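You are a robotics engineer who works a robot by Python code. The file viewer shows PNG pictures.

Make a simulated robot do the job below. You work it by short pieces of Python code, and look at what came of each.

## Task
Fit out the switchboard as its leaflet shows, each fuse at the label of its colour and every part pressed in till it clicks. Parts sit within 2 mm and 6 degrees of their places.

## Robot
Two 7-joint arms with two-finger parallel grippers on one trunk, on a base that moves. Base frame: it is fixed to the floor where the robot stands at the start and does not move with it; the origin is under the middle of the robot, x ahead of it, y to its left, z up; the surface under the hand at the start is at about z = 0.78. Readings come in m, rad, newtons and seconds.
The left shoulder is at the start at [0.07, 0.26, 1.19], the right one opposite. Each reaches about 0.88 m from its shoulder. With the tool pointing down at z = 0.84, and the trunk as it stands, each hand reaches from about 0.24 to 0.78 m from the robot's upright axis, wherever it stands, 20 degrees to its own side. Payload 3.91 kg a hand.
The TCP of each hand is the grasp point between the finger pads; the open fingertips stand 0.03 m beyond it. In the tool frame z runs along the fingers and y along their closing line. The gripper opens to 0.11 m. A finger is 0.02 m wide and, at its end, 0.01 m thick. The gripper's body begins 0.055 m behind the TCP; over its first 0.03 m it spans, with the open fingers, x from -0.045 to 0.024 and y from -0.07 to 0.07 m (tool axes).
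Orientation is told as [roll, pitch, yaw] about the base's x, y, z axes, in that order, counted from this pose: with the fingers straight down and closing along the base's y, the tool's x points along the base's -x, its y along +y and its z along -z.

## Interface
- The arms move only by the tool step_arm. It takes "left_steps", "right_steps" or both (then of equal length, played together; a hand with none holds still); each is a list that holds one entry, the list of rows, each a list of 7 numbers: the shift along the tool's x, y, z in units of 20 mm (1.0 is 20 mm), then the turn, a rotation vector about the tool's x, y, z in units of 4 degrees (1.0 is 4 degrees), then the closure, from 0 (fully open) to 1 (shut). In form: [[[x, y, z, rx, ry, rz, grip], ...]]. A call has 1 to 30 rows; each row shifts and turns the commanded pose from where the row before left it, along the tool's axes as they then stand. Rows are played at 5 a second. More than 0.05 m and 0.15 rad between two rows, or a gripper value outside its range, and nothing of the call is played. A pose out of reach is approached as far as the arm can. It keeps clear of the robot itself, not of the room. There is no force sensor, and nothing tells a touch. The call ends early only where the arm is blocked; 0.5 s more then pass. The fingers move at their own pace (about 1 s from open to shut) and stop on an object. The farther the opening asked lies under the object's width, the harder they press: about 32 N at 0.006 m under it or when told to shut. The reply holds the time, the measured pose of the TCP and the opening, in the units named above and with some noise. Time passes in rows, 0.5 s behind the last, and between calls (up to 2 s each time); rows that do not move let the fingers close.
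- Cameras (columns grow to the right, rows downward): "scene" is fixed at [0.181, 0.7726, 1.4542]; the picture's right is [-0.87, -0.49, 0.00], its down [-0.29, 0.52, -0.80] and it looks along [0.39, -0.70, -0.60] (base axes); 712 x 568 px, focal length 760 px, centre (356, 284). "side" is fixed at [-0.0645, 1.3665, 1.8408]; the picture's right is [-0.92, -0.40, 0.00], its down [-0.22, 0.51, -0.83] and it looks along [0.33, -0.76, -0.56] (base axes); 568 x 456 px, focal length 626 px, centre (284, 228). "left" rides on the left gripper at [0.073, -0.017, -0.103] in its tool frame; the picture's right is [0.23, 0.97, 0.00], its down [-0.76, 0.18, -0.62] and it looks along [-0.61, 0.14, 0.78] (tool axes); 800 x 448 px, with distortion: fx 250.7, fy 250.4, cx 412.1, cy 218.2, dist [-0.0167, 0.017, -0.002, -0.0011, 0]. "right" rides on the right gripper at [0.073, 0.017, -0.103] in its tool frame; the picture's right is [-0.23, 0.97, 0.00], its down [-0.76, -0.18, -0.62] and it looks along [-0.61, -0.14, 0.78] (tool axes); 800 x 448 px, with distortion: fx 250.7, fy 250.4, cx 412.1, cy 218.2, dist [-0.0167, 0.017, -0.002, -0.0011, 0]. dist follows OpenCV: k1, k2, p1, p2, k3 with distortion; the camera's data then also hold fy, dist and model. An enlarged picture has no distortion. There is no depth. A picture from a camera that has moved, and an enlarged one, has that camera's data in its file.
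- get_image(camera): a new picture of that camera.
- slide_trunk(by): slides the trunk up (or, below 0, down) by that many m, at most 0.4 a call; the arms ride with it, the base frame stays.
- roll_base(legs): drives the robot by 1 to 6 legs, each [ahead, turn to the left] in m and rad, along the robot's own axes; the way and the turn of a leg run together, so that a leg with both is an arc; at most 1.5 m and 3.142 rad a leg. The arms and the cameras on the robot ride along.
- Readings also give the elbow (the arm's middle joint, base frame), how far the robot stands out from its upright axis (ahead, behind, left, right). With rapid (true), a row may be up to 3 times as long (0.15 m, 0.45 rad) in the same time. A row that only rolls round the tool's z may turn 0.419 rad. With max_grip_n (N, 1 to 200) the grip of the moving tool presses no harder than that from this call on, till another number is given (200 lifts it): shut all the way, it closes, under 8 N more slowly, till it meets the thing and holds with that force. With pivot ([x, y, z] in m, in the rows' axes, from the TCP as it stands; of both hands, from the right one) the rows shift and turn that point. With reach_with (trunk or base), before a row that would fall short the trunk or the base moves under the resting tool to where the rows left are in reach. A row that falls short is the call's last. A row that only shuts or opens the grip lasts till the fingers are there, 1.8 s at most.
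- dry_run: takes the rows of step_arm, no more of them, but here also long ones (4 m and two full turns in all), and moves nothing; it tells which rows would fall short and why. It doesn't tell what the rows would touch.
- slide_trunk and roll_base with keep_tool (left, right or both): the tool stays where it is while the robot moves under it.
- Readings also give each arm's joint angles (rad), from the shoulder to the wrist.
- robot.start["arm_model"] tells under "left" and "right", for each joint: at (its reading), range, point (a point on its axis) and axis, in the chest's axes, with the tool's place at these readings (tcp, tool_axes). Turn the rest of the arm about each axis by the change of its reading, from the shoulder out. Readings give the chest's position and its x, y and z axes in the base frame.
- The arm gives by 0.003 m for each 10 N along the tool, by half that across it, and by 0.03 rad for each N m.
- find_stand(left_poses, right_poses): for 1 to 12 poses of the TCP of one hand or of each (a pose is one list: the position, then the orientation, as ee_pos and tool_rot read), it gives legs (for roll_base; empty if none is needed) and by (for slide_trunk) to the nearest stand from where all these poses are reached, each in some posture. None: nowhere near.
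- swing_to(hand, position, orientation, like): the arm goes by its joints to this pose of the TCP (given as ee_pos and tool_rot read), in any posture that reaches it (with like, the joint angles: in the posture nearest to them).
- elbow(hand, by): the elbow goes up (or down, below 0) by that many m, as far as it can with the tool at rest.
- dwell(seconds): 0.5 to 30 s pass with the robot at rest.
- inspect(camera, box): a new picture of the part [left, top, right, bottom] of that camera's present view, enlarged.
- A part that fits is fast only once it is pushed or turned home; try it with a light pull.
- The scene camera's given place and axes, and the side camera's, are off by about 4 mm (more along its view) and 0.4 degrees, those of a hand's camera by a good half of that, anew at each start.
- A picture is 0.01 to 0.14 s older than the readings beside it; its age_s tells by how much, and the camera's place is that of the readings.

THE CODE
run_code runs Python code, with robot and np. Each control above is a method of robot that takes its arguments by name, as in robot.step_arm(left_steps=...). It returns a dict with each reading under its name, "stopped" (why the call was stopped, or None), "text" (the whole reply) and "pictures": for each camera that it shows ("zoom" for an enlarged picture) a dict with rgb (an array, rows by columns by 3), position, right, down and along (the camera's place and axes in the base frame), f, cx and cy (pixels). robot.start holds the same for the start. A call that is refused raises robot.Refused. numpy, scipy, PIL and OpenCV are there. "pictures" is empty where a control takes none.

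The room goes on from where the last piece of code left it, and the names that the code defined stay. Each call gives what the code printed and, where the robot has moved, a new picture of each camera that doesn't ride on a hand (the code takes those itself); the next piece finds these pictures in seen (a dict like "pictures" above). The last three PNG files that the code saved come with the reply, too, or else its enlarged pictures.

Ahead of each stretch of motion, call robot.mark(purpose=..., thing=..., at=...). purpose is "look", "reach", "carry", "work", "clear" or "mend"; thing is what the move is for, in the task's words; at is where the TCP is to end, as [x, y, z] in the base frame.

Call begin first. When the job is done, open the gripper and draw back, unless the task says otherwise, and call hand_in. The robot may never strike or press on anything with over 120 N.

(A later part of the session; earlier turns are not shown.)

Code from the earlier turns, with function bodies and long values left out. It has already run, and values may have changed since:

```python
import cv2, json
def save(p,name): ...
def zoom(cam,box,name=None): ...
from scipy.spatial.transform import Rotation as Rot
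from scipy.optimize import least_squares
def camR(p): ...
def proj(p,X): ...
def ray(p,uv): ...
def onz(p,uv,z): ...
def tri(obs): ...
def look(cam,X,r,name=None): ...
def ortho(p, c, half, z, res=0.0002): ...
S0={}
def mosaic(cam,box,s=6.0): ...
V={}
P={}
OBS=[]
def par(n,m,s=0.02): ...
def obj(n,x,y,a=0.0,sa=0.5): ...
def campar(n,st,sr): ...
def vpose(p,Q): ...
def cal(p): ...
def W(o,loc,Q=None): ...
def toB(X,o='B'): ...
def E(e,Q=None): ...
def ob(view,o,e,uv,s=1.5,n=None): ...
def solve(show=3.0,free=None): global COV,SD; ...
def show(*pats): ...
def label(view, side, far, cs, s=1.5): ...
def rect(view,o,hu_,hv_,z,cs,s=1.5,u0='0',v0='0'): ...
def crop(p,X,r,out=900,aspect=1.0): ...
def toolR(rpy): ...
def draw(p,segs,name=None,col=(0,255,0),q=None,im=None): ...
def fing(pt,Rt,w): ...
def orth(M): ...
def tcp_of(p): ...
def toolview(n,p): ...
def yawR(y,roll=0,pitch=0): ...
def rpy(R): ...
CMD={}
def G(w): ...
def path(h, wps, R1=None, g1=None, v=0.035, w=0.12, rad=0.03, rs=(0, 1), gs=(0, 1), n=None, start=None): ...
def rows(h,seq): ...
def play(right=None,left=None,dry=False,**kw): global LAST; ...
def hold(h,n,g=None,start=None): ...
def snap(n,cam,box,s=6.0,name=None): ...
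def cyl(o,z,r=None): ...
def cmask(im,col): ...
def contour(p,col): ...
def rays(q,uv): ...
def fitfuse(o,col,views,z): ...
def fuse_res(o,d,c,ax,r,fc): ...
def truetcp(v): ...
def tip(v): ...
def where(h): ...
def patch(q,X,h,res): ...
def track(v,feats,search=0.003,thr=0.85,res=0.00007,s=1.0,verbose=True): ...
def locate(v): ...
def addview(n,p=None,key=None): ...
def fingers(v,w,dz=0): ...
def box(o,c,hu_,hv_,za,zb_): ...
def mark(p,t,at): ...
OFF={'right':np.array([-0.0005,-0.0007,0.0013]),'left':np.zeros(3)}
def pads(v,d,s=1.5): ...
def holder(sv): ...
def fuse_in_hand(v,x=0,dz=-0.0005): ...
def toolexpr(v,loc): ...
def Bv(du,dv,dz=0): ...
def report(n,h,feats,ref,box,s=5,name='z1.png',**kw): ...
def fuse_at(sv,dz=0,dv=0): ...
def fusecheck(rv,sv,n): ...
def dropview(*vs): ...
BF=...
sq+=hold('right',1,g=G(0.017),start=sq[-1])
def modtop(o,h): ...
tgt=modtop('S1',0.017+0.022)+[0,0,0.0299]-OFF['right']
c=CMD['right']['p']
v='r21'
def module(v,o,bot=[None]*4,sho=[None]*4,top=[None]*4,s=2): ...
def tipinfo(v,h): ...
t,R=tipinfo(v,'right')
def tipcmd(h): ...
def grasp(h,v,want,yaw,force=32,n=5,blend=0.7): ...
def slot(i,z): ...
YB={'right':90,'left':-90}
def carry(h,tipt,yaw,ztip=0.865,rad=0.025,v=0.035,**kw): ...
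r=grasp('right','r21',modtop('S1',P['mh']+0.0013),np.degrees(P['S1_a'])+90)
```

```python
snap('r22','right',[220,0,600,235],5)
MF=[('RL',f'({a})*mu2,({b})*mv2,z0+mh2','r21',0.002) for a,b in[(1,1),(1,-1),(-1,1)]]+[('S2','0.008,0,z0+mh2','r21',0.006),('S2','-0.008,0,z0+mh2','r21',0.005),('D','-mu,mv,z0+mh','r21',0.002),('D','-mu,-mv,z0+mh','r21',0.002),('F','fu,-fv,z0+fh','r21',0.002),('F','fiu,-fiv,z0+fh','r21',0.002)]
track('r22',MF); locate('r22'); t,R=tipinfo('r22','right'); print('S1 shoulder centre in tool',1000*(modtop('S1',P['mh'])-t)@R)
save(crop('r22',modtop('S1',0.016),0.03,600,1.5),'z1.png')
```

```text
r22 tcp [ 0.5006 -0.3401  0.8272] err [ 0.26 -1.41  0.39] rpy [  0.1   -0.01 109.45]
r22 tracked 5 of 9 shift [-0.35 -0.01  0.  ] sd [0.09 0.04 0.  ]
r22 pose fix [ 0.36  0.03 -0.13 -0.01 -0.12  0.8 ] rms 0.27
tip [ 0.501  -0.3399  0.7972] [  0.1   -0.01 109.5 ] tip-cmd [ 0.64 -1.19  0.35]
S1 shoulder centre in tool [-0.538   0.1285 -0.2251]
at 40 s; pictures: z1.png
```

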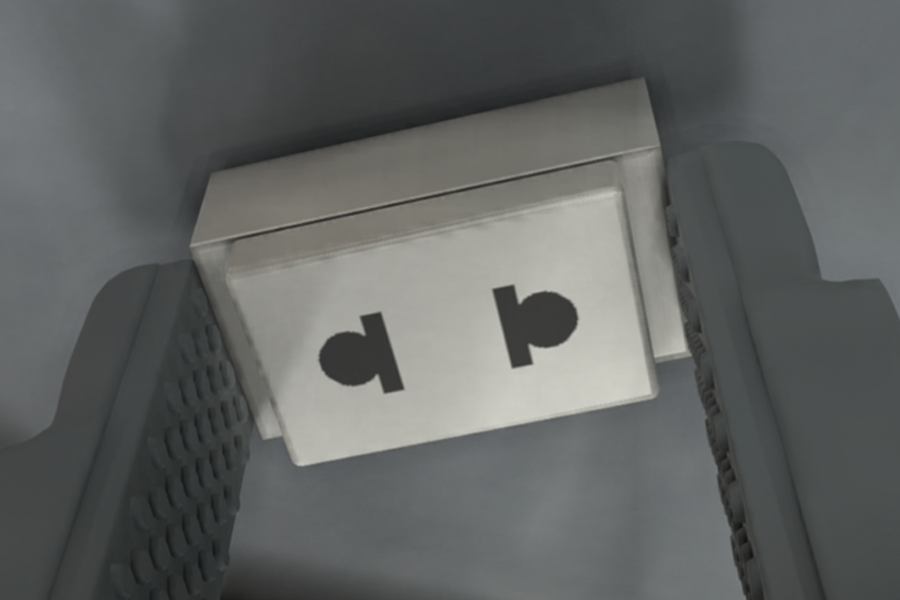

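```python
c=CMD['right']['p']; mark('mend','white socket',c+[0,0,0.0022])
sq=hold('right',1,g=G(0.0485)); sq+=path('right',[c+[0,0.0003,0.0022]],n=1,start=sq[-1]); sq+=hold('right',1,start=sq[-1])+hold('right',1,g=1.0,start=sq[-1])
r=play(right=sq)
assert 0.035<r['right_grip_width']<0.040
mark('carry','white socket',slot(5,P['zb']+0.048))
carry('right',slot(5,P['zt']+0.004+0.0185),np.degrees(P['B_a'])+90,ztip=0.862)
snap('r23','right',[200,0,520,235],5,'z1.png');
```

```text
t=41.5 right n=4 cmd=[ 0.5004 -0.3384  0.829 ] [  0.    0.  109.6] err(mm)=[ 0.1 -0.3 -0.5] rot=[  0.1  -0.1 109.6] w=0.0369 q=[1.691, 0.744, -2.143, 1.777, -1.073, -0.007, 0.665]
t=44.4 right n=12 cmd=[ 0.4553 -0.0966  0.8613] [ 0.   0.  80.8] err(mm)=[-1.1 -1.6 -0.7] rot=[-0.1 -0.2 80.9] w=0.0369 q=[1.662, 0.225, -1.955, 1.897, -1.196, -0.033, 1.808]
r23 tcp [ 0.4547 -0.0963  0.8614] err [-0.58  0.35  0.1 ] rpy [-0.15 -0.16 80.87]
at 44 s; pictures: scene, side, z1.png
```

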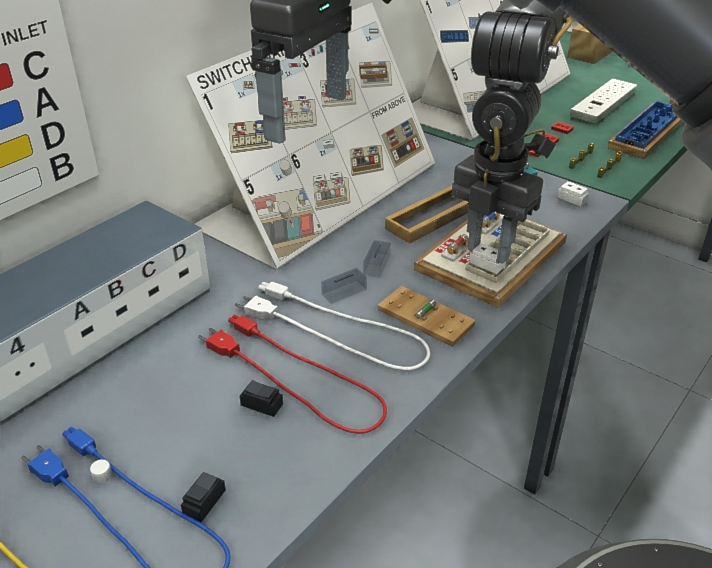

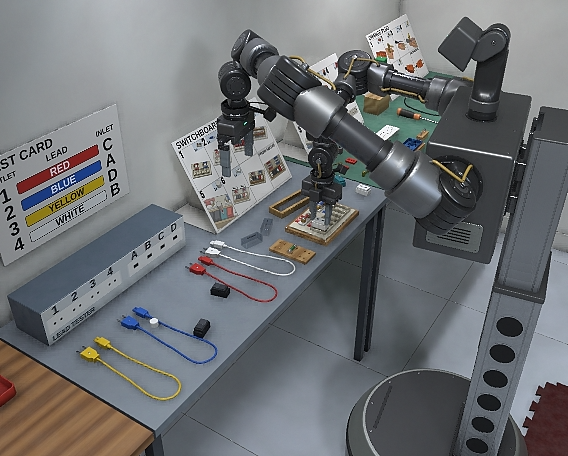

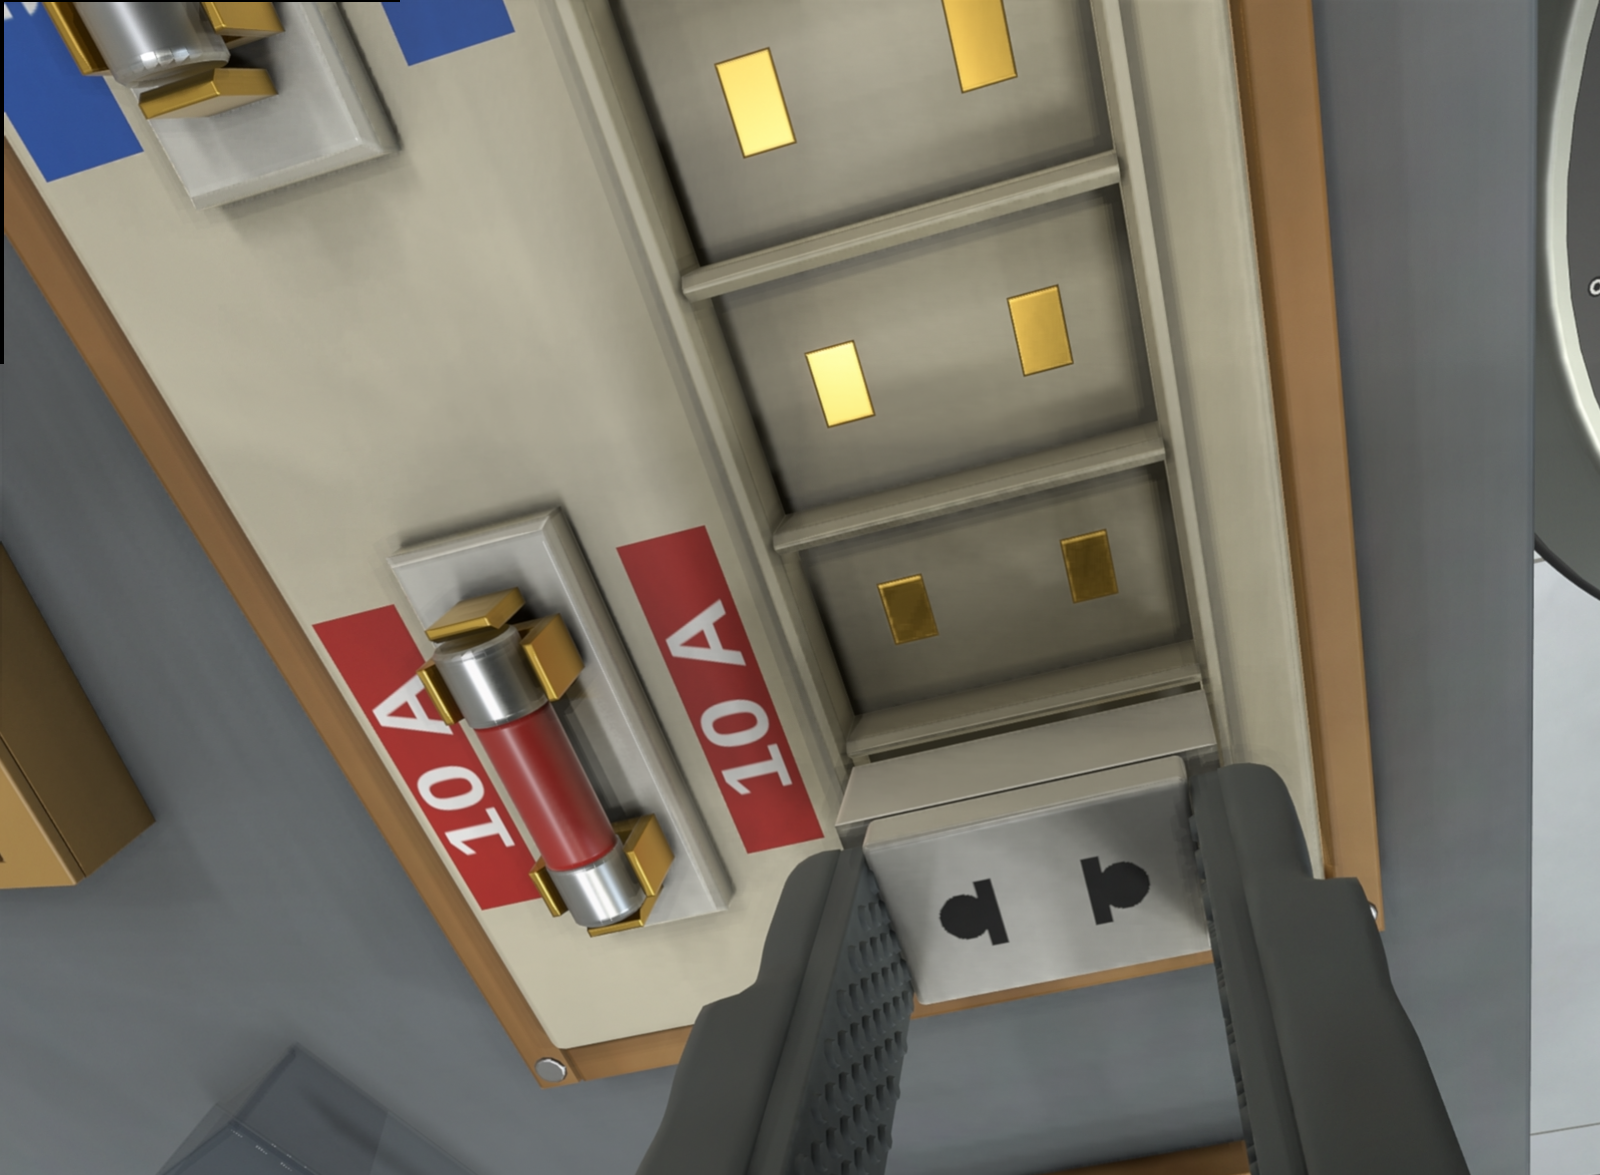

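```python
def inhand(v,pts,z0_,szl=0.0007,sy=0.0003):
    # pts: list of ((x,y,height above the part's bottom) in tool-like axes, uv); returns bottom centre and rotation in the tool frame
    q=cal(toolview('tmp',v)); h=V[v]['cam'][0]; o=np.array([P[h+'ox'],P[h+'oy'],P[h+'oz']])
    Lc=np.array([[a,b,-c] for (a,b,c),uv in pts]); UV=np.array([uv for _,uv in pts],float)
    def f(x): return np.r_[((proj(q,o+x[:3]+Rot.from_rotvec(x[3:]).apply(Lc))-UV)/2).ravel(),x[1]/sy,(x[2]-z0_)/szl,x[3]/0.01,x[4]/0.02,x[5]/0.01]
    s=least_squares(f,[0,0,z0_,0,0,0],x_scale=[1e-3]*3+[.02]*3,loss='soft_l1'); x=s.x
    print('in hand: xyz',(1000*x[:3]).round(2),'rot deg',np.degrees(x[3:]).round(2),'rms px',(2*np.sqrt((s.fun[:-5]**2).mean())).round(1)); return x
def modpts(bot,sho,top,far=(None,None)):
    out=[]
    for prs,(a,b,c) in((bot,(P['mv'],P['mu'],0)),(sho,(P['mv'],P['mu'],P['mh'])),(top,(P['mv2'],P['mu2'],P['mh2'])),(far,(-P['mv2'],P['mu2'],P['mh2']))):
        out+=[((a,s*b,c),uv) for s,uv in zip((-1,1),prs) if uv]
    return out
def partpose(v,x):
    t,R=truetcp(v); return t+R@x[:3],R@Rot.from_rotvec(x[3:]).as_matrix()
def parterr(v,x,ref,h):
    p,R=partpose(v,x); e=toB(p)-toB(ref); a=rpy(R)-[0,0,np.degrees(P['B_a'])+YB[h]]
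    print('part-place (u,v,z mm)',(1000*e).round(2),'rpy',a.round(2)); return e,a
track('r23',BF); locate('r23'); tipinfo('r23','right')
IH=inhand('r23',modpts([(852,767),(1201,689)],[(835,825),(1215,745)],[(864,848),(1186,780)],[(923,1005),None]),P['fz']+0.0183)
parterr('r23',IH,slot(5,P['zk']),'right');
```

```text
r23 tracked 6 of 25 shift [0.16 0.91 0.  ] sd [0.11 0.1  0.  ]
r23 pose fix [-0.26 -0.92  0.23  0.03 -0.04 -0.31] rms 0.67
tip [ 0.4547 -0.097   0.8319] [-0.15 -0.16 80.85] tip-cmd [-0.6  -0.34  0.42]
in hand: xyz [ 0.52 -0.08 49.01] rot deg [0.29 0.43 0.13] rms px 1.1
part-place (u,v,z mm) [-0.41 -0.9  12.15] rpy [-0.45  0.27 -0.06]
at 44 s; pictures: none, as the robot has not moved
```

```python
def meas(n,h,ref,feats=None,box=None,s=5):
    snap(n,h,box or BOX[h],s); g=track(n,feats or BF); locate(n); t,R=tip(n); off=t-tipcmd(h)
    print('  tip-cmd',(1000*off).round(2)); e,a=parterr(n,IH,ref,h); return e,off
BOX={'right':[200,0,520,235],'left':[280,0,600,235]}
BF+=[('B',f'hu+({f})*lo+({a})*lh,hv+({b})*lw,zb','r23',0.0025) for f,a,b in[(-1,1,1),(1,1,1)]]+[('B',f'hu-lo,hv+({dv}),zb','r23',0.005) for dv in(-0.008,0.008)]+[('B',f'hu-lo,-hv+({dv}),zb','r7',0.005) for dv in(-0.008,0.008)]
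def scenecheck(n,X,segs,r=0.035,name='z2.png',gain=1.3,out=700):
    q=cal(S0['scene']|{'cam':'scene'}); uv=proj(q,X)[0]; snap(n,'scene',[uv[0]-55,uv[1]-45,uv[0]+55,uv[1]+45],6); c=crop(n,X,r,out,1.3)
    return draw(c,segs,name,im=np.clip(c['rgb']*gain,0,255).astype(np.uint8))
def modwire(i,dz=0):
    z=P['zb']+dz; c=(0,(i-2.5)*P['pit']); return box('B',c,P['mu'],P['mv'],z+P['mh'],z+P['mh'])[:1]+box('B',c,P['mu2'],P['mv2'],z+P['mh2'],z+P['mh2'])[:1]
ref=slot(5,P['zb']); e,a=parterr('r23',IH,ref,'right'); c=CMD['right']['p']; d=Bv(-0.85*e[0],-0.85*e[1],0.0055-e[2])
mark('work','white socket',c+d-[0,0,0.0055])
play(right=path('right',[c+d*[1,1,0.25],c+d],n=4))
e,off=meas('r24','right',ref)
if e[2]<0.0075:
    c=CMD['right']['p']; play(right=path('right',[c-[0,0,e[2]+0.0055-(off[2]-0.0008)]],n=5))
    e,off=meas('r25','right',ref)
vv='r25' if 'r25' in V else 'r24'
draw(crop(vv,ref+[0,0,0.015],0.03,600,1.5),modwire(5),'z1.png'); scenecheck('s25',ref+[0,0,0.012],modwire(5));
```

```text
part-place (u,v,z mm) [-0.41 -0.9  12.39] rpy [-0.45  0.27 -0.06]
t=45.6 right n=4 cmd=[ 0.4557 -0.0959  0.8545] [ 0.   0.  80.8] err(mm)=[-1.5  0.1 -0.2] rot=[-0.1 -0.1 80.9] w=0.0369 q=[1.648, 0.218, -1.96, 1.885, -1.192, -0.044, 1.803]
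r24 tcp [ 0.4541 -0.0957  0.8528] err [-1.62  0.26 -1.66] rpy [-0.09 -0.06 80.98]
r24 tracked 8 of 31 shift [-1.62  0.03  0.  ] sd [0.32 0.28 0.  ]
r24 pose fix [ 0.53 -0.42  2.12 -0.06 -0.24 -1.24] rms 0.57
  tip-cmd [-0.89  0.01  0.55]
part-place (u,v,z mm) [-0.42  0.13  5.64] rpy [-0.39  0.37  0.  ]
t=46.9 right n=5 cmd=[ 0.4557 -0.0959  0.8431] [ 0.   0.  80.8] err(mm)=[-1.7 -1.5  5.7] rot=[-0.2 -0.1 80.9] w=0.0369 q=[1.637, 0.218, -1.963, 1.873, -1.189, -0.051, 1.792]
r25 tcp [ 0.4542 -0.0968  0.8507] err [-1.56 -0.83  7.67] rpy [-0.11 -0.01 80.78]
r25 tracked 8 of 31 shift [-0.85 -0.37  0.  ] sd [0.06 0.03 0.  ]
r25 pose fix [ 0.74  0.33  0.19 -0.02 -0.09 -0.13] rms 0.35
  tip-cmd [-0.6  -0.35  7.96]
part-place (u,v,z mm) [-0.08 -0.19  1.66] rpy [-0.41  0.41 -0.13]
at 47 s; pictures: scene, side, z1.png, z2.png
```

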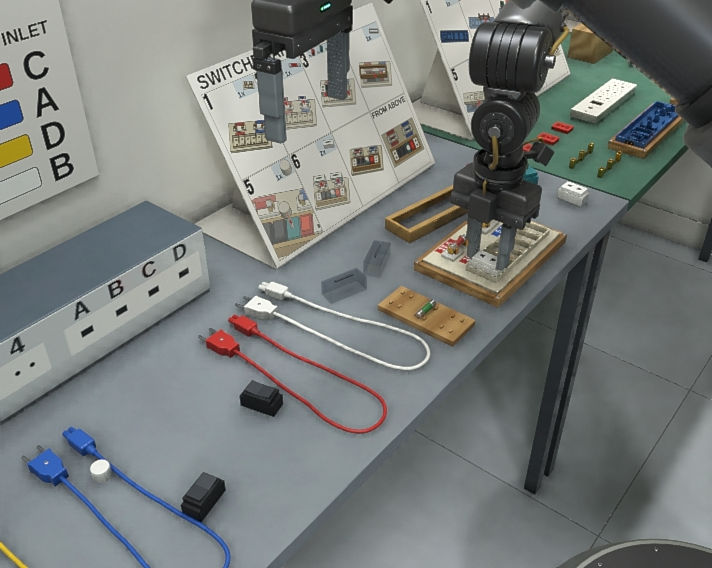

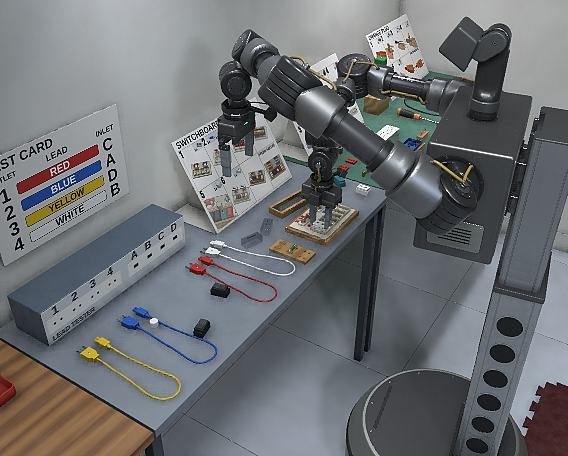

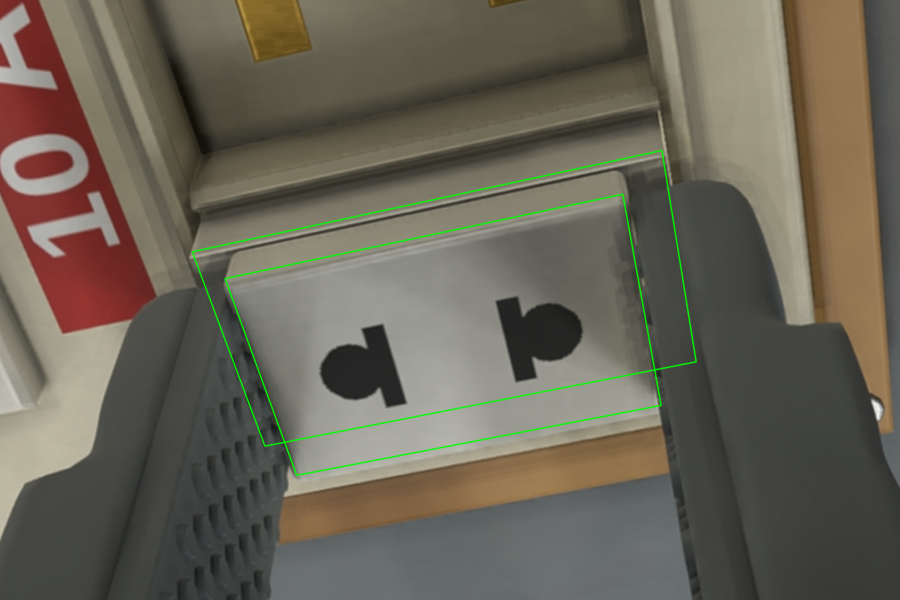

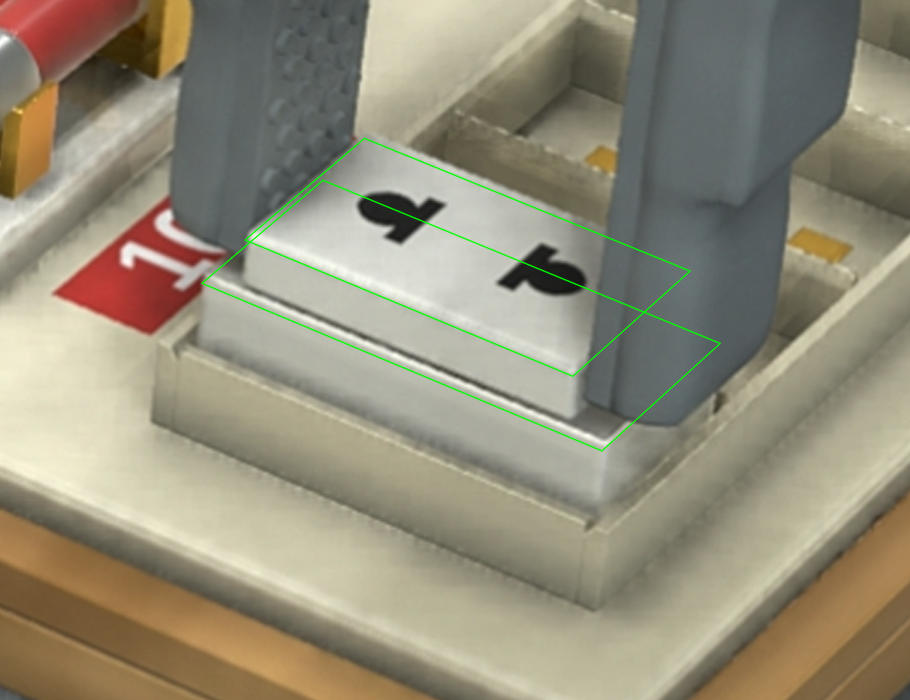

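```python
def boardlift(n):
    # apparent rise of the panel in the scene picture, from the labels
    q=cal(n); q0=cal('scene0'); out=[]
    for e in['hu-lo,hv+0.012,zb','hu+lo,hv+0.018,zb','hu-lo,hv-0.012,zb','hu-lo,-hv,zb','-tu,tv,zb+0.004','tu,tv,zb+0.004','-tu,-tv,zb+0.004','hu+pu,hv+pv,zb+0.002','hu-pu,-hv+pv,zb+0.002','hu,hv+ev,zb+0.01']:
        X=W('B',E(e)); t=patch(q0,X,0.006,0.0001); im=patch(q,X,0.010,0.0001)
        if t is None or im is None: continue
        m=cv2.matchTemplate(im,t,cv2.TM_CCOEFF_NORMED); i,j=np.unravel_index(m.argmax(),m.shape)
        if m[i,j]>0.85:
            d=np.array([i-(m.shape[0]-1)/2,j-(m.shape[1]-1)/2])*0.1; r=X-q['position']; k=r[:2]/-r[2]; out.append((e,round(float(d@k/(k@k)),1)))
    print('panel rise (mm):',out)
boardlift('s25')
c=CMD['right']['p']; play(right=path('right',[c+[0,0,0.0082]],n=3))
e,off=meas('r26','right',ref); scenecheck('s26',ref+[0,0,0.012],modwire(5),name='z1.png'); boardlift('s26')
```

```text
panel rise (mm): [('hu-lo,hv+0.012,zb', -0.0), ('-tu,tv,zb+0.004', -0.4), ('tu,tv,zb+0.004', -0.1), ('hu-pu,-hv+pv,zb+0.002', -0.0), ('hu,hv+ev,zb+0.01', -0.2)]
t=47.9 right n=3 cmd=[ 0.4557 -0.0959  0.8513] [ 0.   0.  80.8] err(mm)=[-1.4 -1.6 -2. ] rot=[-0.1 -0.2 80.9] w=0.0369 q=[1.639, 0.22, -1.96, 1.88, -1.192, -0.051, 1.796]
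r26 tcp [ 0.4545 -0.0969  0.8513] err [-1.22 -0.93 -0.01] rpy [-0.03 -0.12 80.75]
r26 tracked 8 of 31 shift [-0.38 -0.32  0.  ] sd [0.09 0.05 0.  ]
r26 pose fix [ 0.47  0.35 -0.18 -0.14 -0.04  0.28] rms 0.44
  tip-cmd [-0.57 -0.37 -0.1 ]
part-place (u,v,z mm) [-0.07 -0.17  1.8 ] rpy [-0.33  0.31 -0.14]
panel rise (mm): [('hu-lo,hv+0.012,zb', 0.3), ('-tu,tv,zb+0.004', 0.0), ('tu,tv,zb+0.004', 0.3), ('hu-pu,-hv+pv,zb+0.002', 0.1), ('hu,hv+ev,zb+0.01', 0.2)]
at 48 s; pictures: scene, side, z1.png
```

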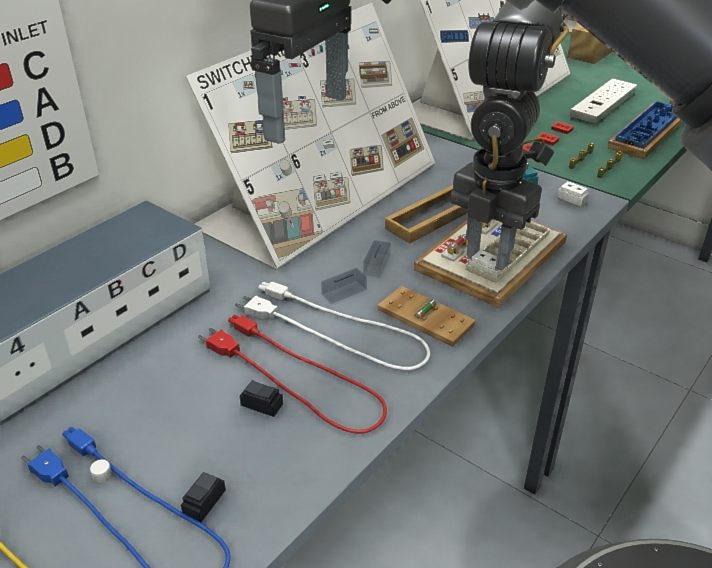

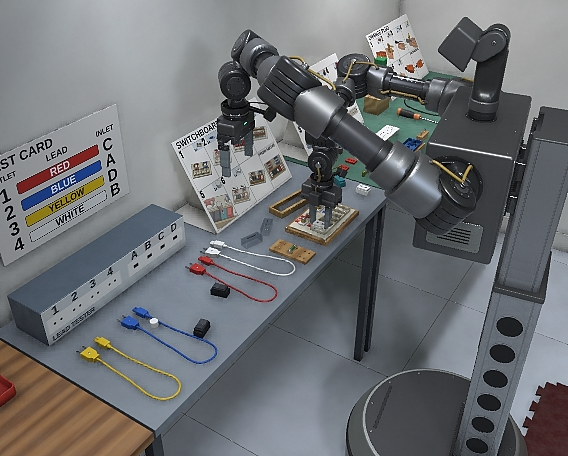

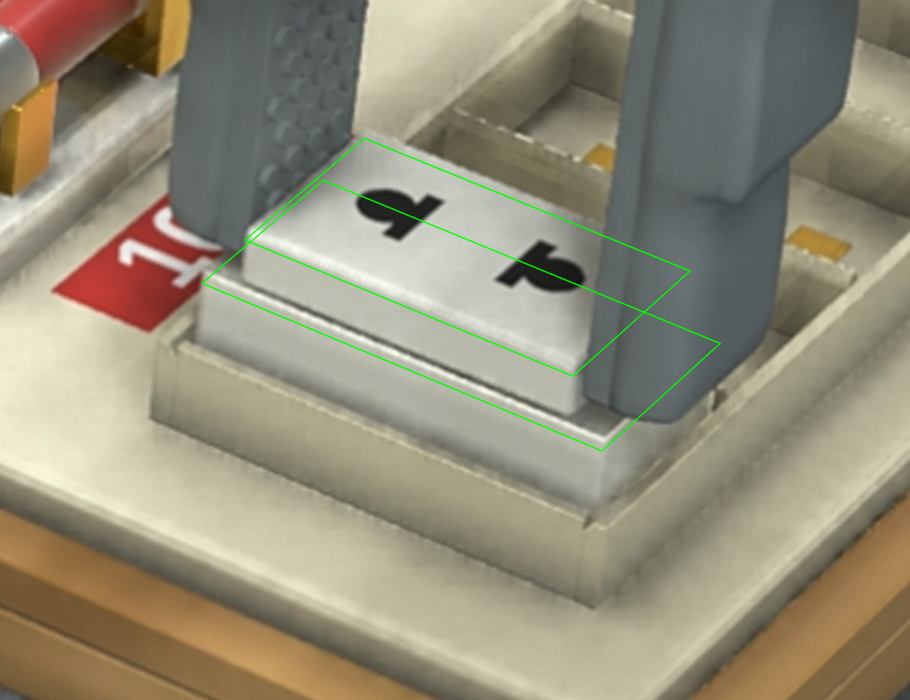

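```python
c=CMD['right']['p']; play(right=path('right',[c+[0,0,0.0016]],n=1)); dropview('r26')
e,off=meas('r27','right',ref); scenecheck('s27',ref+[0,0,0.012],modwire(5),name='z1.png'); boardlift('s27'); dropview('r27')
```

```text
t=48.4 right n=1 cmd=[ 0.4557 -0.0959  0.8529] [ 0.   0.  80.8] err(mm)=[-0.4 -2.  -0.7] rot=[ 0.  -0.5 81. ] w=0.0369 q=[1.641, 0.223, -1.957, 1.881, -1.19, -0.047, 1.796]
r27 tcp [ 0.4554 -0.096   0.8527] err [-0.35 -0.07 -0.13] rpy [ 0.02 -0.35 80.84]
r27 tracked 8 of 31 shift [1.24 1.16 0.  ] sd [0.23 0.23 0.  ]
r27 pose fix [-0.44 -0.78 -1.43 -0.32  0.22 -0.24] rms 0.59
  tip-cmd [-0.62 -0.53 -1.47]
part-place (u,v,z mm) [-0.11 -0.27  2.03] rpy [-0.27  0.1  -0.08]
panel rise (mm): [('hu-lo,hv+0.012,zb', 1.7), ('-tu,tv,zb+0.004', 1.7), ('tu,tv,zb+0.004', 1.9), ('hu-pu,-hv+pv,zb+0.002', 1.2), ('hu,hv+ev,zb+0.01', 1.7)]
at 48 s; pictures: scene, side, z1.png
```

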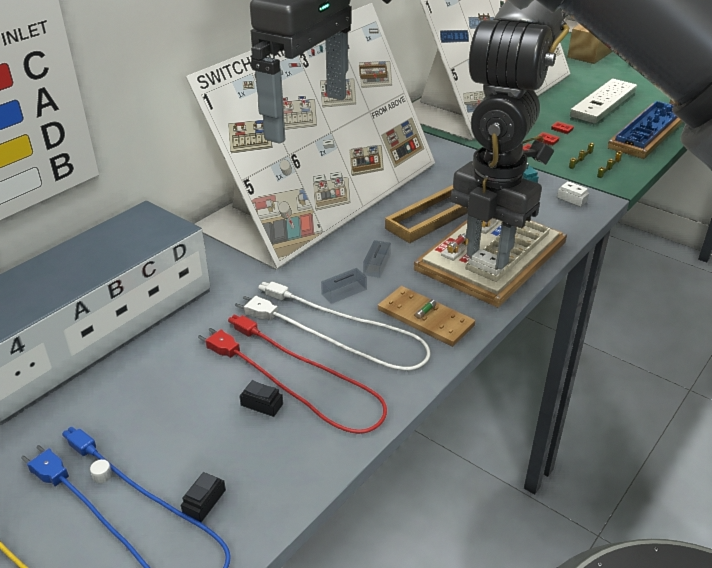

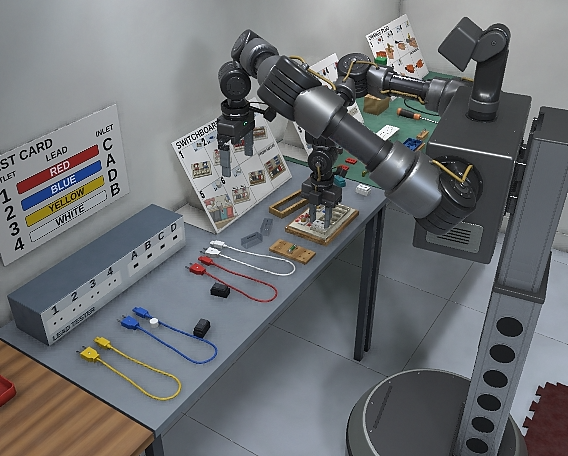

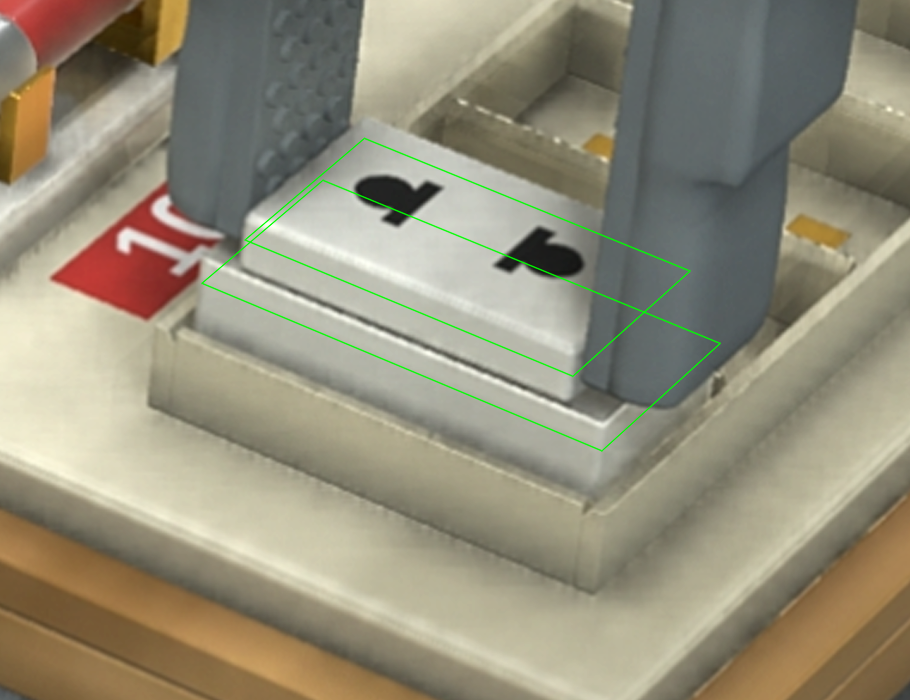

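```python
def letgo(h,thing,w,down=0.0019):
    c=CMD[h]['p']; mark('clear',thing,c+[0,0,0.03])
    sq=path(h,[c-[0,0,down]],n=1); sq+=hold(h,1,start=sq[-1])+hold(h,1,g=G(w),start=sq[-1]); return play(**{h:sq})
def fetch(h,thing,want,yaw,w,off,ztip=0.85,rad=0.03,close=True,force=32,**kw):
    R1=yawR(yaw); pc=want-np.array(off)-R1[:,2]*P['fz']; c=CMD[h]['p']; z=ztip+P['fz']; mark('reach',thing,pc)
    sq=path(h,[[c[0],c[1],z],[pc[0],pc[1],z],pc],R1,G(w),rad=rad,**({'rs':(0.1,0.8),'gs':(0.12,0.7)}|kw))
    return play(**{h:sq})
def close(h,force=32):
    return play(**{h:hold(h,1,g=1.0)},max_grip_n=force)
letgo('right','white socket',0.0435)
fetch('right','teal dimmer',modtop('D',P['mh']+0.0022),np.degrees(P['D_a'])+90,0.0435,(0.0004,-0.0009,0.0011),ztip=0.858)
snap('r28','right',[260,40,560,235],5,'z1.png')
MD=[('D',f'({a})*mu2,({b})*mv2,z0+mh2','r21',0.002) for a,b in[(1,1),(-1,1),(-1,-1)]]
t,R=tipinfo('r28','right'); print('D shoulder centre in tool',1000*(modtop('D',P['mh'])-t)@R)
```

```text
t=49.3 right n=3 cmd=[ 0.4557 -0.0959  0.851 ] [ 0.   0.  80.8] err(mm)=[-2.1 -1.1  0.6] rot=[-0.3 -0.1 80.8] w=0.0439 q=[1.641, 0.218, -1.958, 1.883, -1.196, -0.052, 1.801]
t=52.5 right n=14 cmd=[ 0.5056 -0.413   0.8285] [ 0.   0.  52.3] err(mm)=[ 2.3 -3.3  0.8] rot=[ 0.1 -0.2 52.4] w=0.0439 q=[1.665, 0.883, -2.089, 1.658, -1.119, 0.024, 1.421]
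r28 tcp [ 0.507  -0.414   0.8307] err [ 1.37 -0.93  2.21] rpy [ 0.09 -0.16 52.34]
tip [ 0.5072 -0.4138  0.8009] [ 0.09 -0.16 52.34] tip-cmd [ 1.59 -0.77  2.3 ]
D shoulder centre in tool [0.8358 0.8596 3.4003]
at 53 s; pictures: scene, side, z1.png
```

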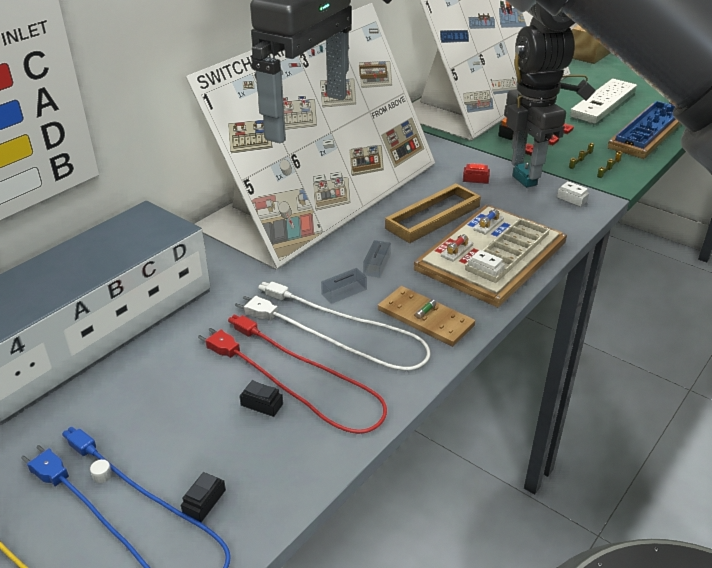

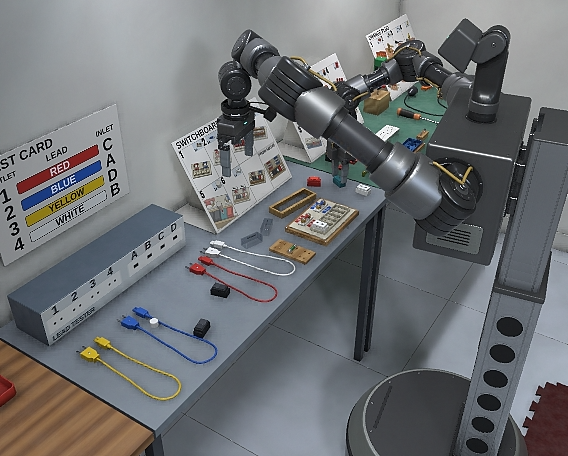

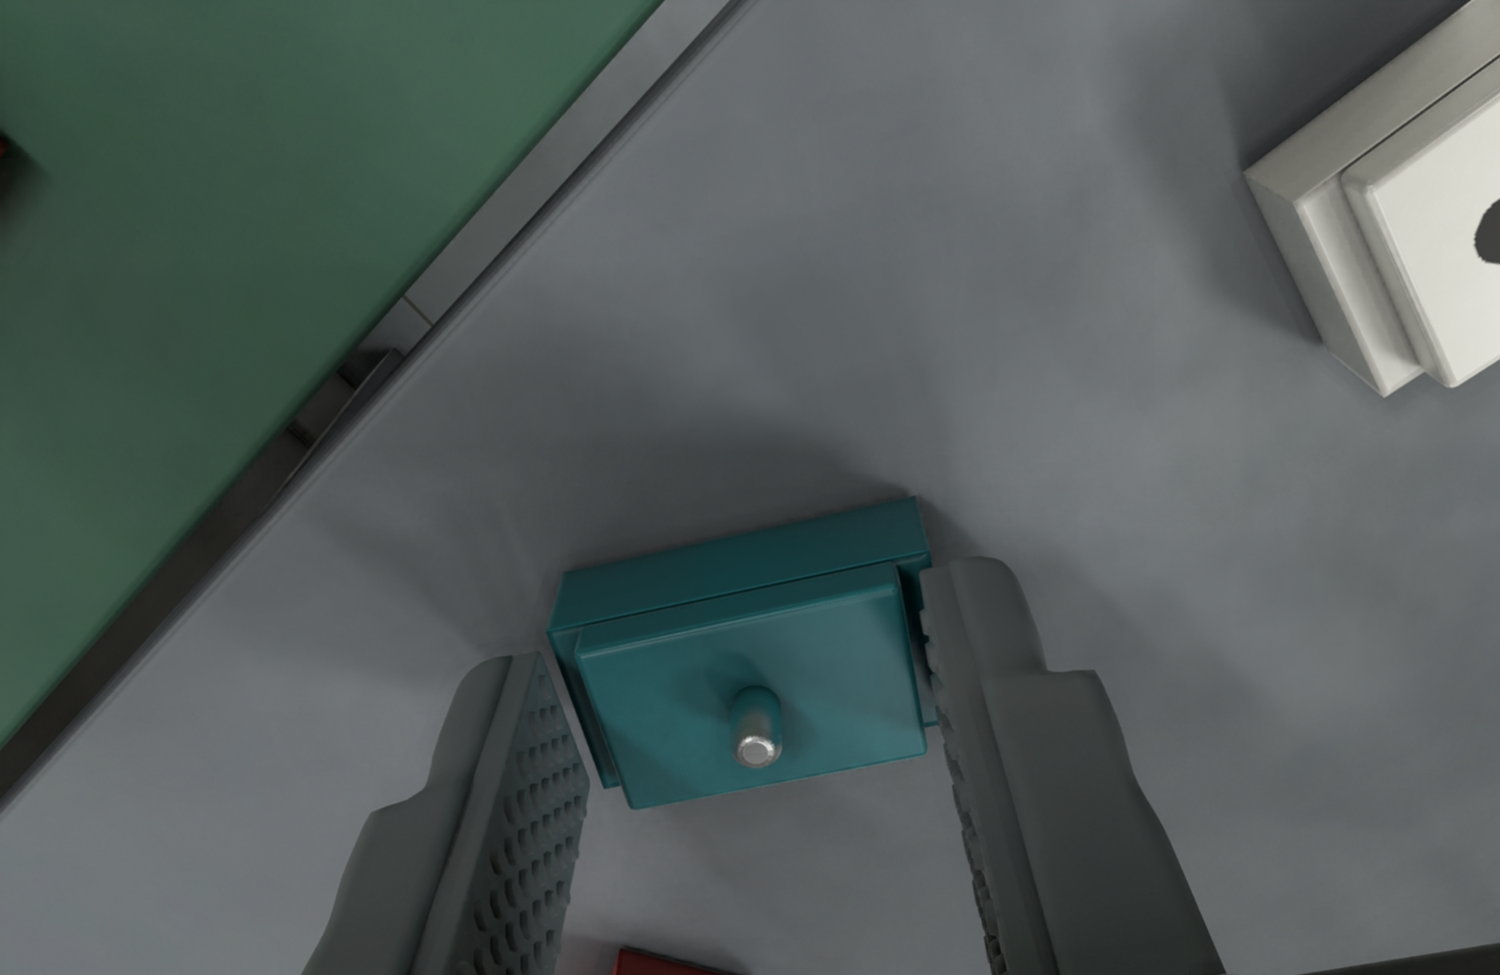

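```python
v='r28'
module(v,'D',[None,(565,573),(915,495),None],[(604,788),(547,631),(930,551),None],[(633,810),(575,656),(898,587),(927,754)]); ob(v,'D','0,0,z0+sph',(755,753),2)
module(v,'S2',[None,(1244,175),None,None],[(1384,397),(1295,204),None,None],[(1451,389),(1364,188),None,None])
solve(3.5); show('z0','m.*','(S2|RL|D)_.','sph','r28_t.'); t,R=tipinfo(v,'right'); print('D shoulder centre in tool',1000*(modtop('D',P['mh'])-t)@R)
```

```text
{'left0': 1.7, 'r1': 2.3, 'r12': 0.3, 'r13': 0.5, 'r14': 0.5, 'r16': 1.7, 'r17': 0.6, 'r18': 1.9, 'r19': 0.2, 'r1_t': 1.4, 'r2': 5.6, 'r21': 1.6, 'r21_t': 2.0, 'r22': 0.2, 'r23': 0.8, 'r24': 0.9, 'r25': 0.5, 'r28': 1.4, 'r3': 1.8, 'r3_t': 1.6, 'r4': 0.2, 'r4_t': 1.4, 'r5': 0.6, 'r6': 0.3, 'r7': 1.8, 'r7_t': 0.7, 'r8': 0.5, 'r_h': 6.0, 'rfA_t': 1.7, 'rfB_t': 1.8, 'right0': 1.3, 's3c': 4.6, 's7c': 1.9, 'sc_h': 5.7, 'scene0': 2.7, 'scene0b': 2.1, 'side0': 1.3}
z0=780.97(0.45); mu=22.94(0.05); mv=11.51(0.04); mh=16.61(0.16); mu2=18.70(0.07); mv2=11.33(0.06); mh2=23.53(0.17); RL_x=583.08(0.33); RL_y=-374.93(0.34); RL_a=19.72(0.23); S2_x=413.17(0.33); S2_y=-389.87(0.35); S2_a=-12.69(0.24); D_x=506.09(0.33); D_y=-413.68(0.34); D_a=-37.71(0.15); sph=33.53(0.38); r28_t0=-0.48(0.29); r28_t1=-0.98(0.32); r28_t2=-1.29(0.31)
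tip [ 0.5068 -0.4149  0.7996] [ 0.08 -0.16 52.36] tip-cmd [ 1.17 -1.86  1.02]
D shoulder centre in tool [-0.5098  1.2964  2.0133]
at 53 s; pictures: none, as the robot has not moved
```

```python
r=close('right'); assert 0.035<r['right_grip_width']<0.040
OFF['right']=np.array([-0.0003,-0.0004,0.0007]); ref=slot(2,P['zb'])
mark('carry','teal dimmer',ref+[0,0,0.048])
carry('right',slot(2,P['zt']+0.004+0.0186),np.degrees(P['B_a'])+90,ztip=0.858)
snap('r29','right',BOX['right'],5,'z1.png'); track('r29',BF); locate('r29'); tipinfo('r29','right');
```

```text
t=53.7 right n=1 cmd=[ 0.5056 -0.413   0.8285] [ 0.   0.  52.3] err(mm)=[-0.  -1.9  1.4] rot=[ 0.1 -0.2 52.4] w=0.037 q=[1.665, 0.885, -2.089, 1.662, -1.121, 0.023, 1.422]
t=56.4 right n=11 cmd=[ 0.443  -0.1744  0.8618] [ 0.   0.  80.8] err(mm)=[-1.5 -2.  -0.4] rot=[ 0.   0.2 80.9] w=0.037 q=[1.665, 0.429, -1.974, 2.039, -1.208, -0.086, 1.733]
r29 tcp [ 0.4416 -0.1744  0.8613] err [-1.33  0.01 -0.51] rpy [ 0.03  0.13 80.91]
r29 tracked 12 of 31 shift [-0.3   1.03  0.  ] sd [0.15 0.06 0.  ]
r29 pose fix [ 0.18 -0.99  0.19 -0.48 -0.39 -0.7 ] rms 0.68
tip [ 0.442  -0.1754  0.8317] [ 0.    0.16 80.87] tip-cmd [-0.92 -0.97 -0.22]
at 56 s; pictures: scene, side, z1.png
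```

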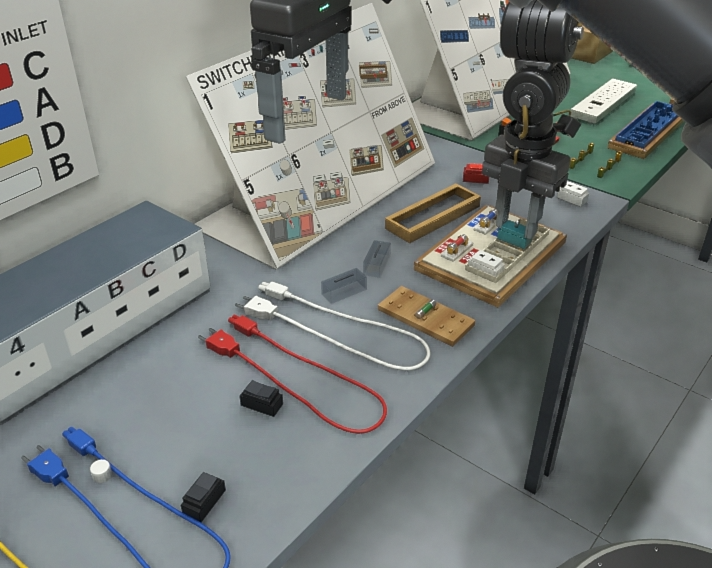

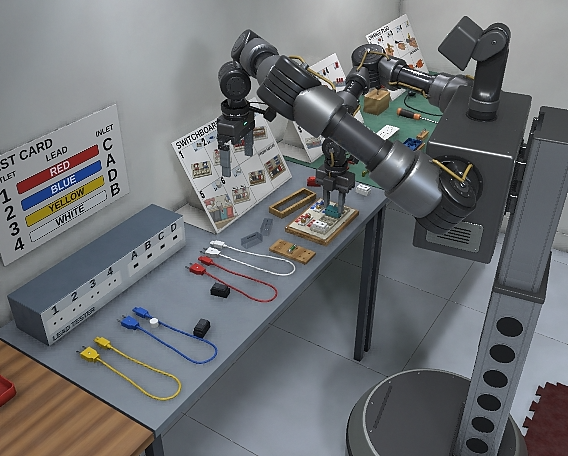

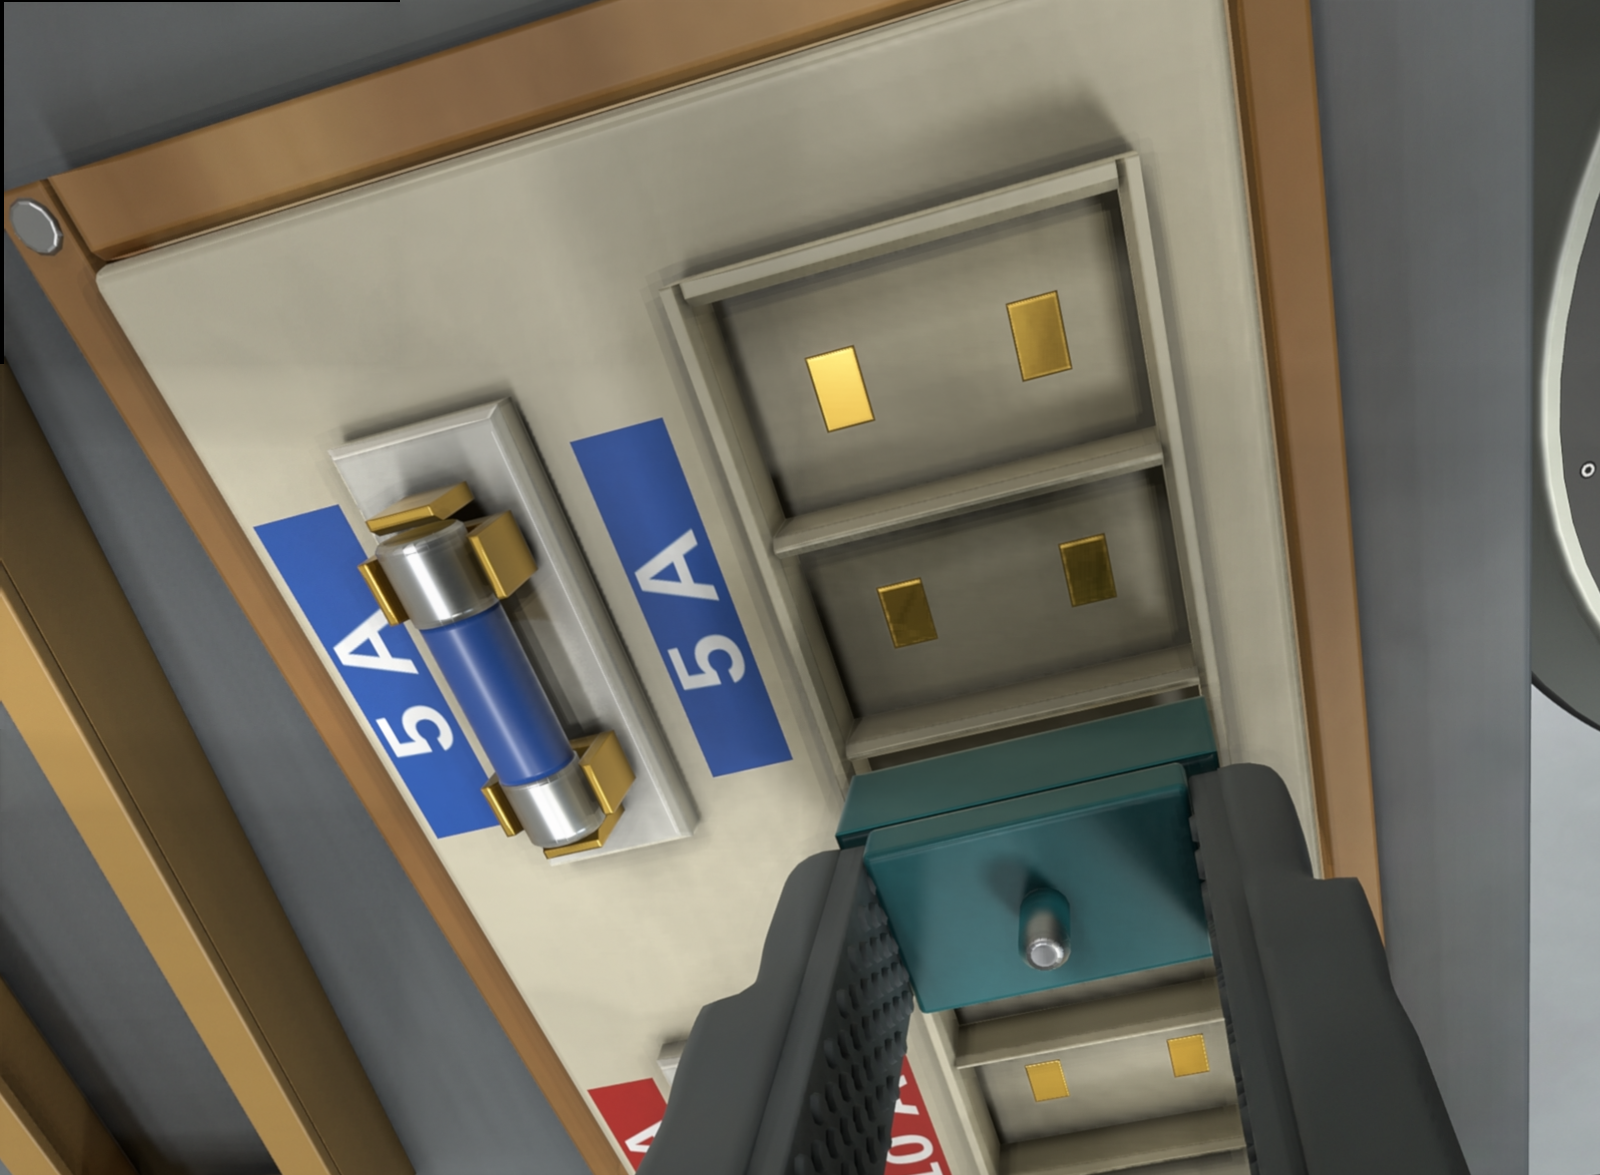

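```python
CNT=[30]
def nm(h):
    CNT[0]+=1; return f'{h[0]}{CNT[0]}'
def insert(h,v,thing,ref,seat=0.0012,mouth=0.0055,press=0.0062,feats=None):
    e,a=parterr(v,IH,ref,h); c=CMD[h]['p']; d=Bv(-0.85*e[0],-0.85*e[1],mouth-e[2]); mark('work',thing,c+d-[0,0,mouth-seat])
    play(**{h:path(h,[c+d*[1,1,0.25],c+d],n=4)}); n=nm(h); e,off=meas(n,h,ref,feats)
    if e[2]>mouth+0.002 or np.hypot(e[0],e[1])>0.0013: print('NOT IN THE MOUTH'); return n,None
    c=CMD[h]['p']; play(**{h:path(h,[c-[0,0,e[2]-seat+press]],n=5)}); n=nm(h); e,off=meas(n,h,ref,feats)
    return n,(e,off)
def pull(h,ref,off,feats=None,extra=0.0014):
    c=CMD[h]['p']; play(**{h:path(h,[c+[0,0,off[2]+extra]],n=3)}); n=nm(h); e,off=meas(n,h,ref,feats); return n,e,off
IH=inhand('r29',modpts([(854,777),(1203,697)],[(836,835),(1217,752)],[(866,858),(1188,787)],[(925,1014),None]),P['fz']+0.0186)
n,res=insert('right','r29','teal dimmer',ref)
im=draw(crop(n,ref+[0,0,0.015],0.03,500,1.5),modwire(2),'z1.png'); scenecheck('s'+n,ref+[0,0,0.012],modwire(2),out=500); boardlift('s'+n)
if res and res[0][2]<0.0022:
    n,e,off=pull('right',ref,res[1]); scenecheck('s'+n,ref+[0,0,0.012],modwire(2),name='z3.png',out=500); boardlift('s'+n); dropview(n)
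```

```text
in hand: xyz [-0.49 -0.08 48.49] rot deg [ 0.51  0.07 -0.19] rms px 0.9
part-place (u,v,z mm) [-0.44 -0.22 12.77] rpy [-0.51  0.23  0.26]
t=57.4 right n=4 cmd=[ 0.4434 -0.1743  0.8546] [ 0.   0.  80.8] err(mm)=[-0.7 -1.6  0.5] rot=[ 0.   0.2 81. ] w=0.037 q=[1.667, 0.424, -1.997, 2.028, -1.185, -0.087, 1.726]
r31 tcp [ 0.4428 -0.1751  0.8554] err [-0.61 -0.75  0.89] rpy [-0.04  0.05 81.01]
r31 tracked 12 of 31 shift [-0.1  -0.25  0.  ] sd [0.18 0.08 0.  ]
r31 pose fix [-0.14  0.22  0.43 -0.4  -0.36 -0.61] rms 0.74
  tip-cmd [-0.47 -0.47  1.42]
part-place (u,v,z mm) [0.31 0.56 7.13] rpy [-0.57  0.15  0.36]
t=58.6 right n=5 cmd=[ 0.4434 -0.1743  0.8424] [ 0.   0.  80.8] err(mm)=[-0.5 -0.7  5.2] rot=[-0.2  0.2 81. ] w=0.037 q=[1.651, 0.422, -2.002, 2.018, -1.18, -0.105, 1.719]
r32 tcp [ 0.4427 -0.1744  0.8493] err [-0.62 -0.1   6.89] rpy [-0.19  0.03 80.93]
r32 tracked 12 of 31 shift [0.46 0.53 0.  ] sd [0.13 0.14 0.  ]
r32 pose fix [-0.28 -0.38 -0.36 -0.56 -0.22 -0.38] rms 0.78
  tip-cmd [-0.55 -0.43  6.63]
part-place (u,v,z mm) [0.28 0.59 0.22] rpy [-0.72  0.14  0.29]
panel rise (mm): [('-tu,-tv,zb+0.004', -0.1), ('hu-pu,-hv+pv,zb+0.002', -0.1)]
t=59.4 right n=3 cmd=[ 0.4434 -0.1743  0.8505] [ 0.   0.  80.8] err(mm)=[-1.7 -1.7 -0.6] rot=[ 0.1  0.1 81. ] w=0.037 q=[1.653, 0.424, -1.998, 2.025, -1.185, -0.099, 1.724]
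r33 tcp [ 0.4419 -0.1753  0.8502] err [-1.5  -1.02 -0.22] rpy [ 0.04  0.2  80.93]
r33 tracked 12 of 31 shift [-0.2  -0.33  0.  ] sd [0.14 0.24 0.  ]
r33 pose fix [ 0.66  0.58 -0.93  0.11 -0.38 -0.58] rms 0.77
  tip-cmd [-0.62 -0.44 -1.04]
part-place (u,v,z mm) [0.14 0.53 0.57] rpy [-0.49  0.26  0.29]
panel rise (mm): [('-tu,-tv,zb+0.004', 0.8), ('hu-pu,-hv+pv,zb+0.002', 0.6)]
at 59 s; pictures: scene, side, z1.png, z2.png, z3.png
```

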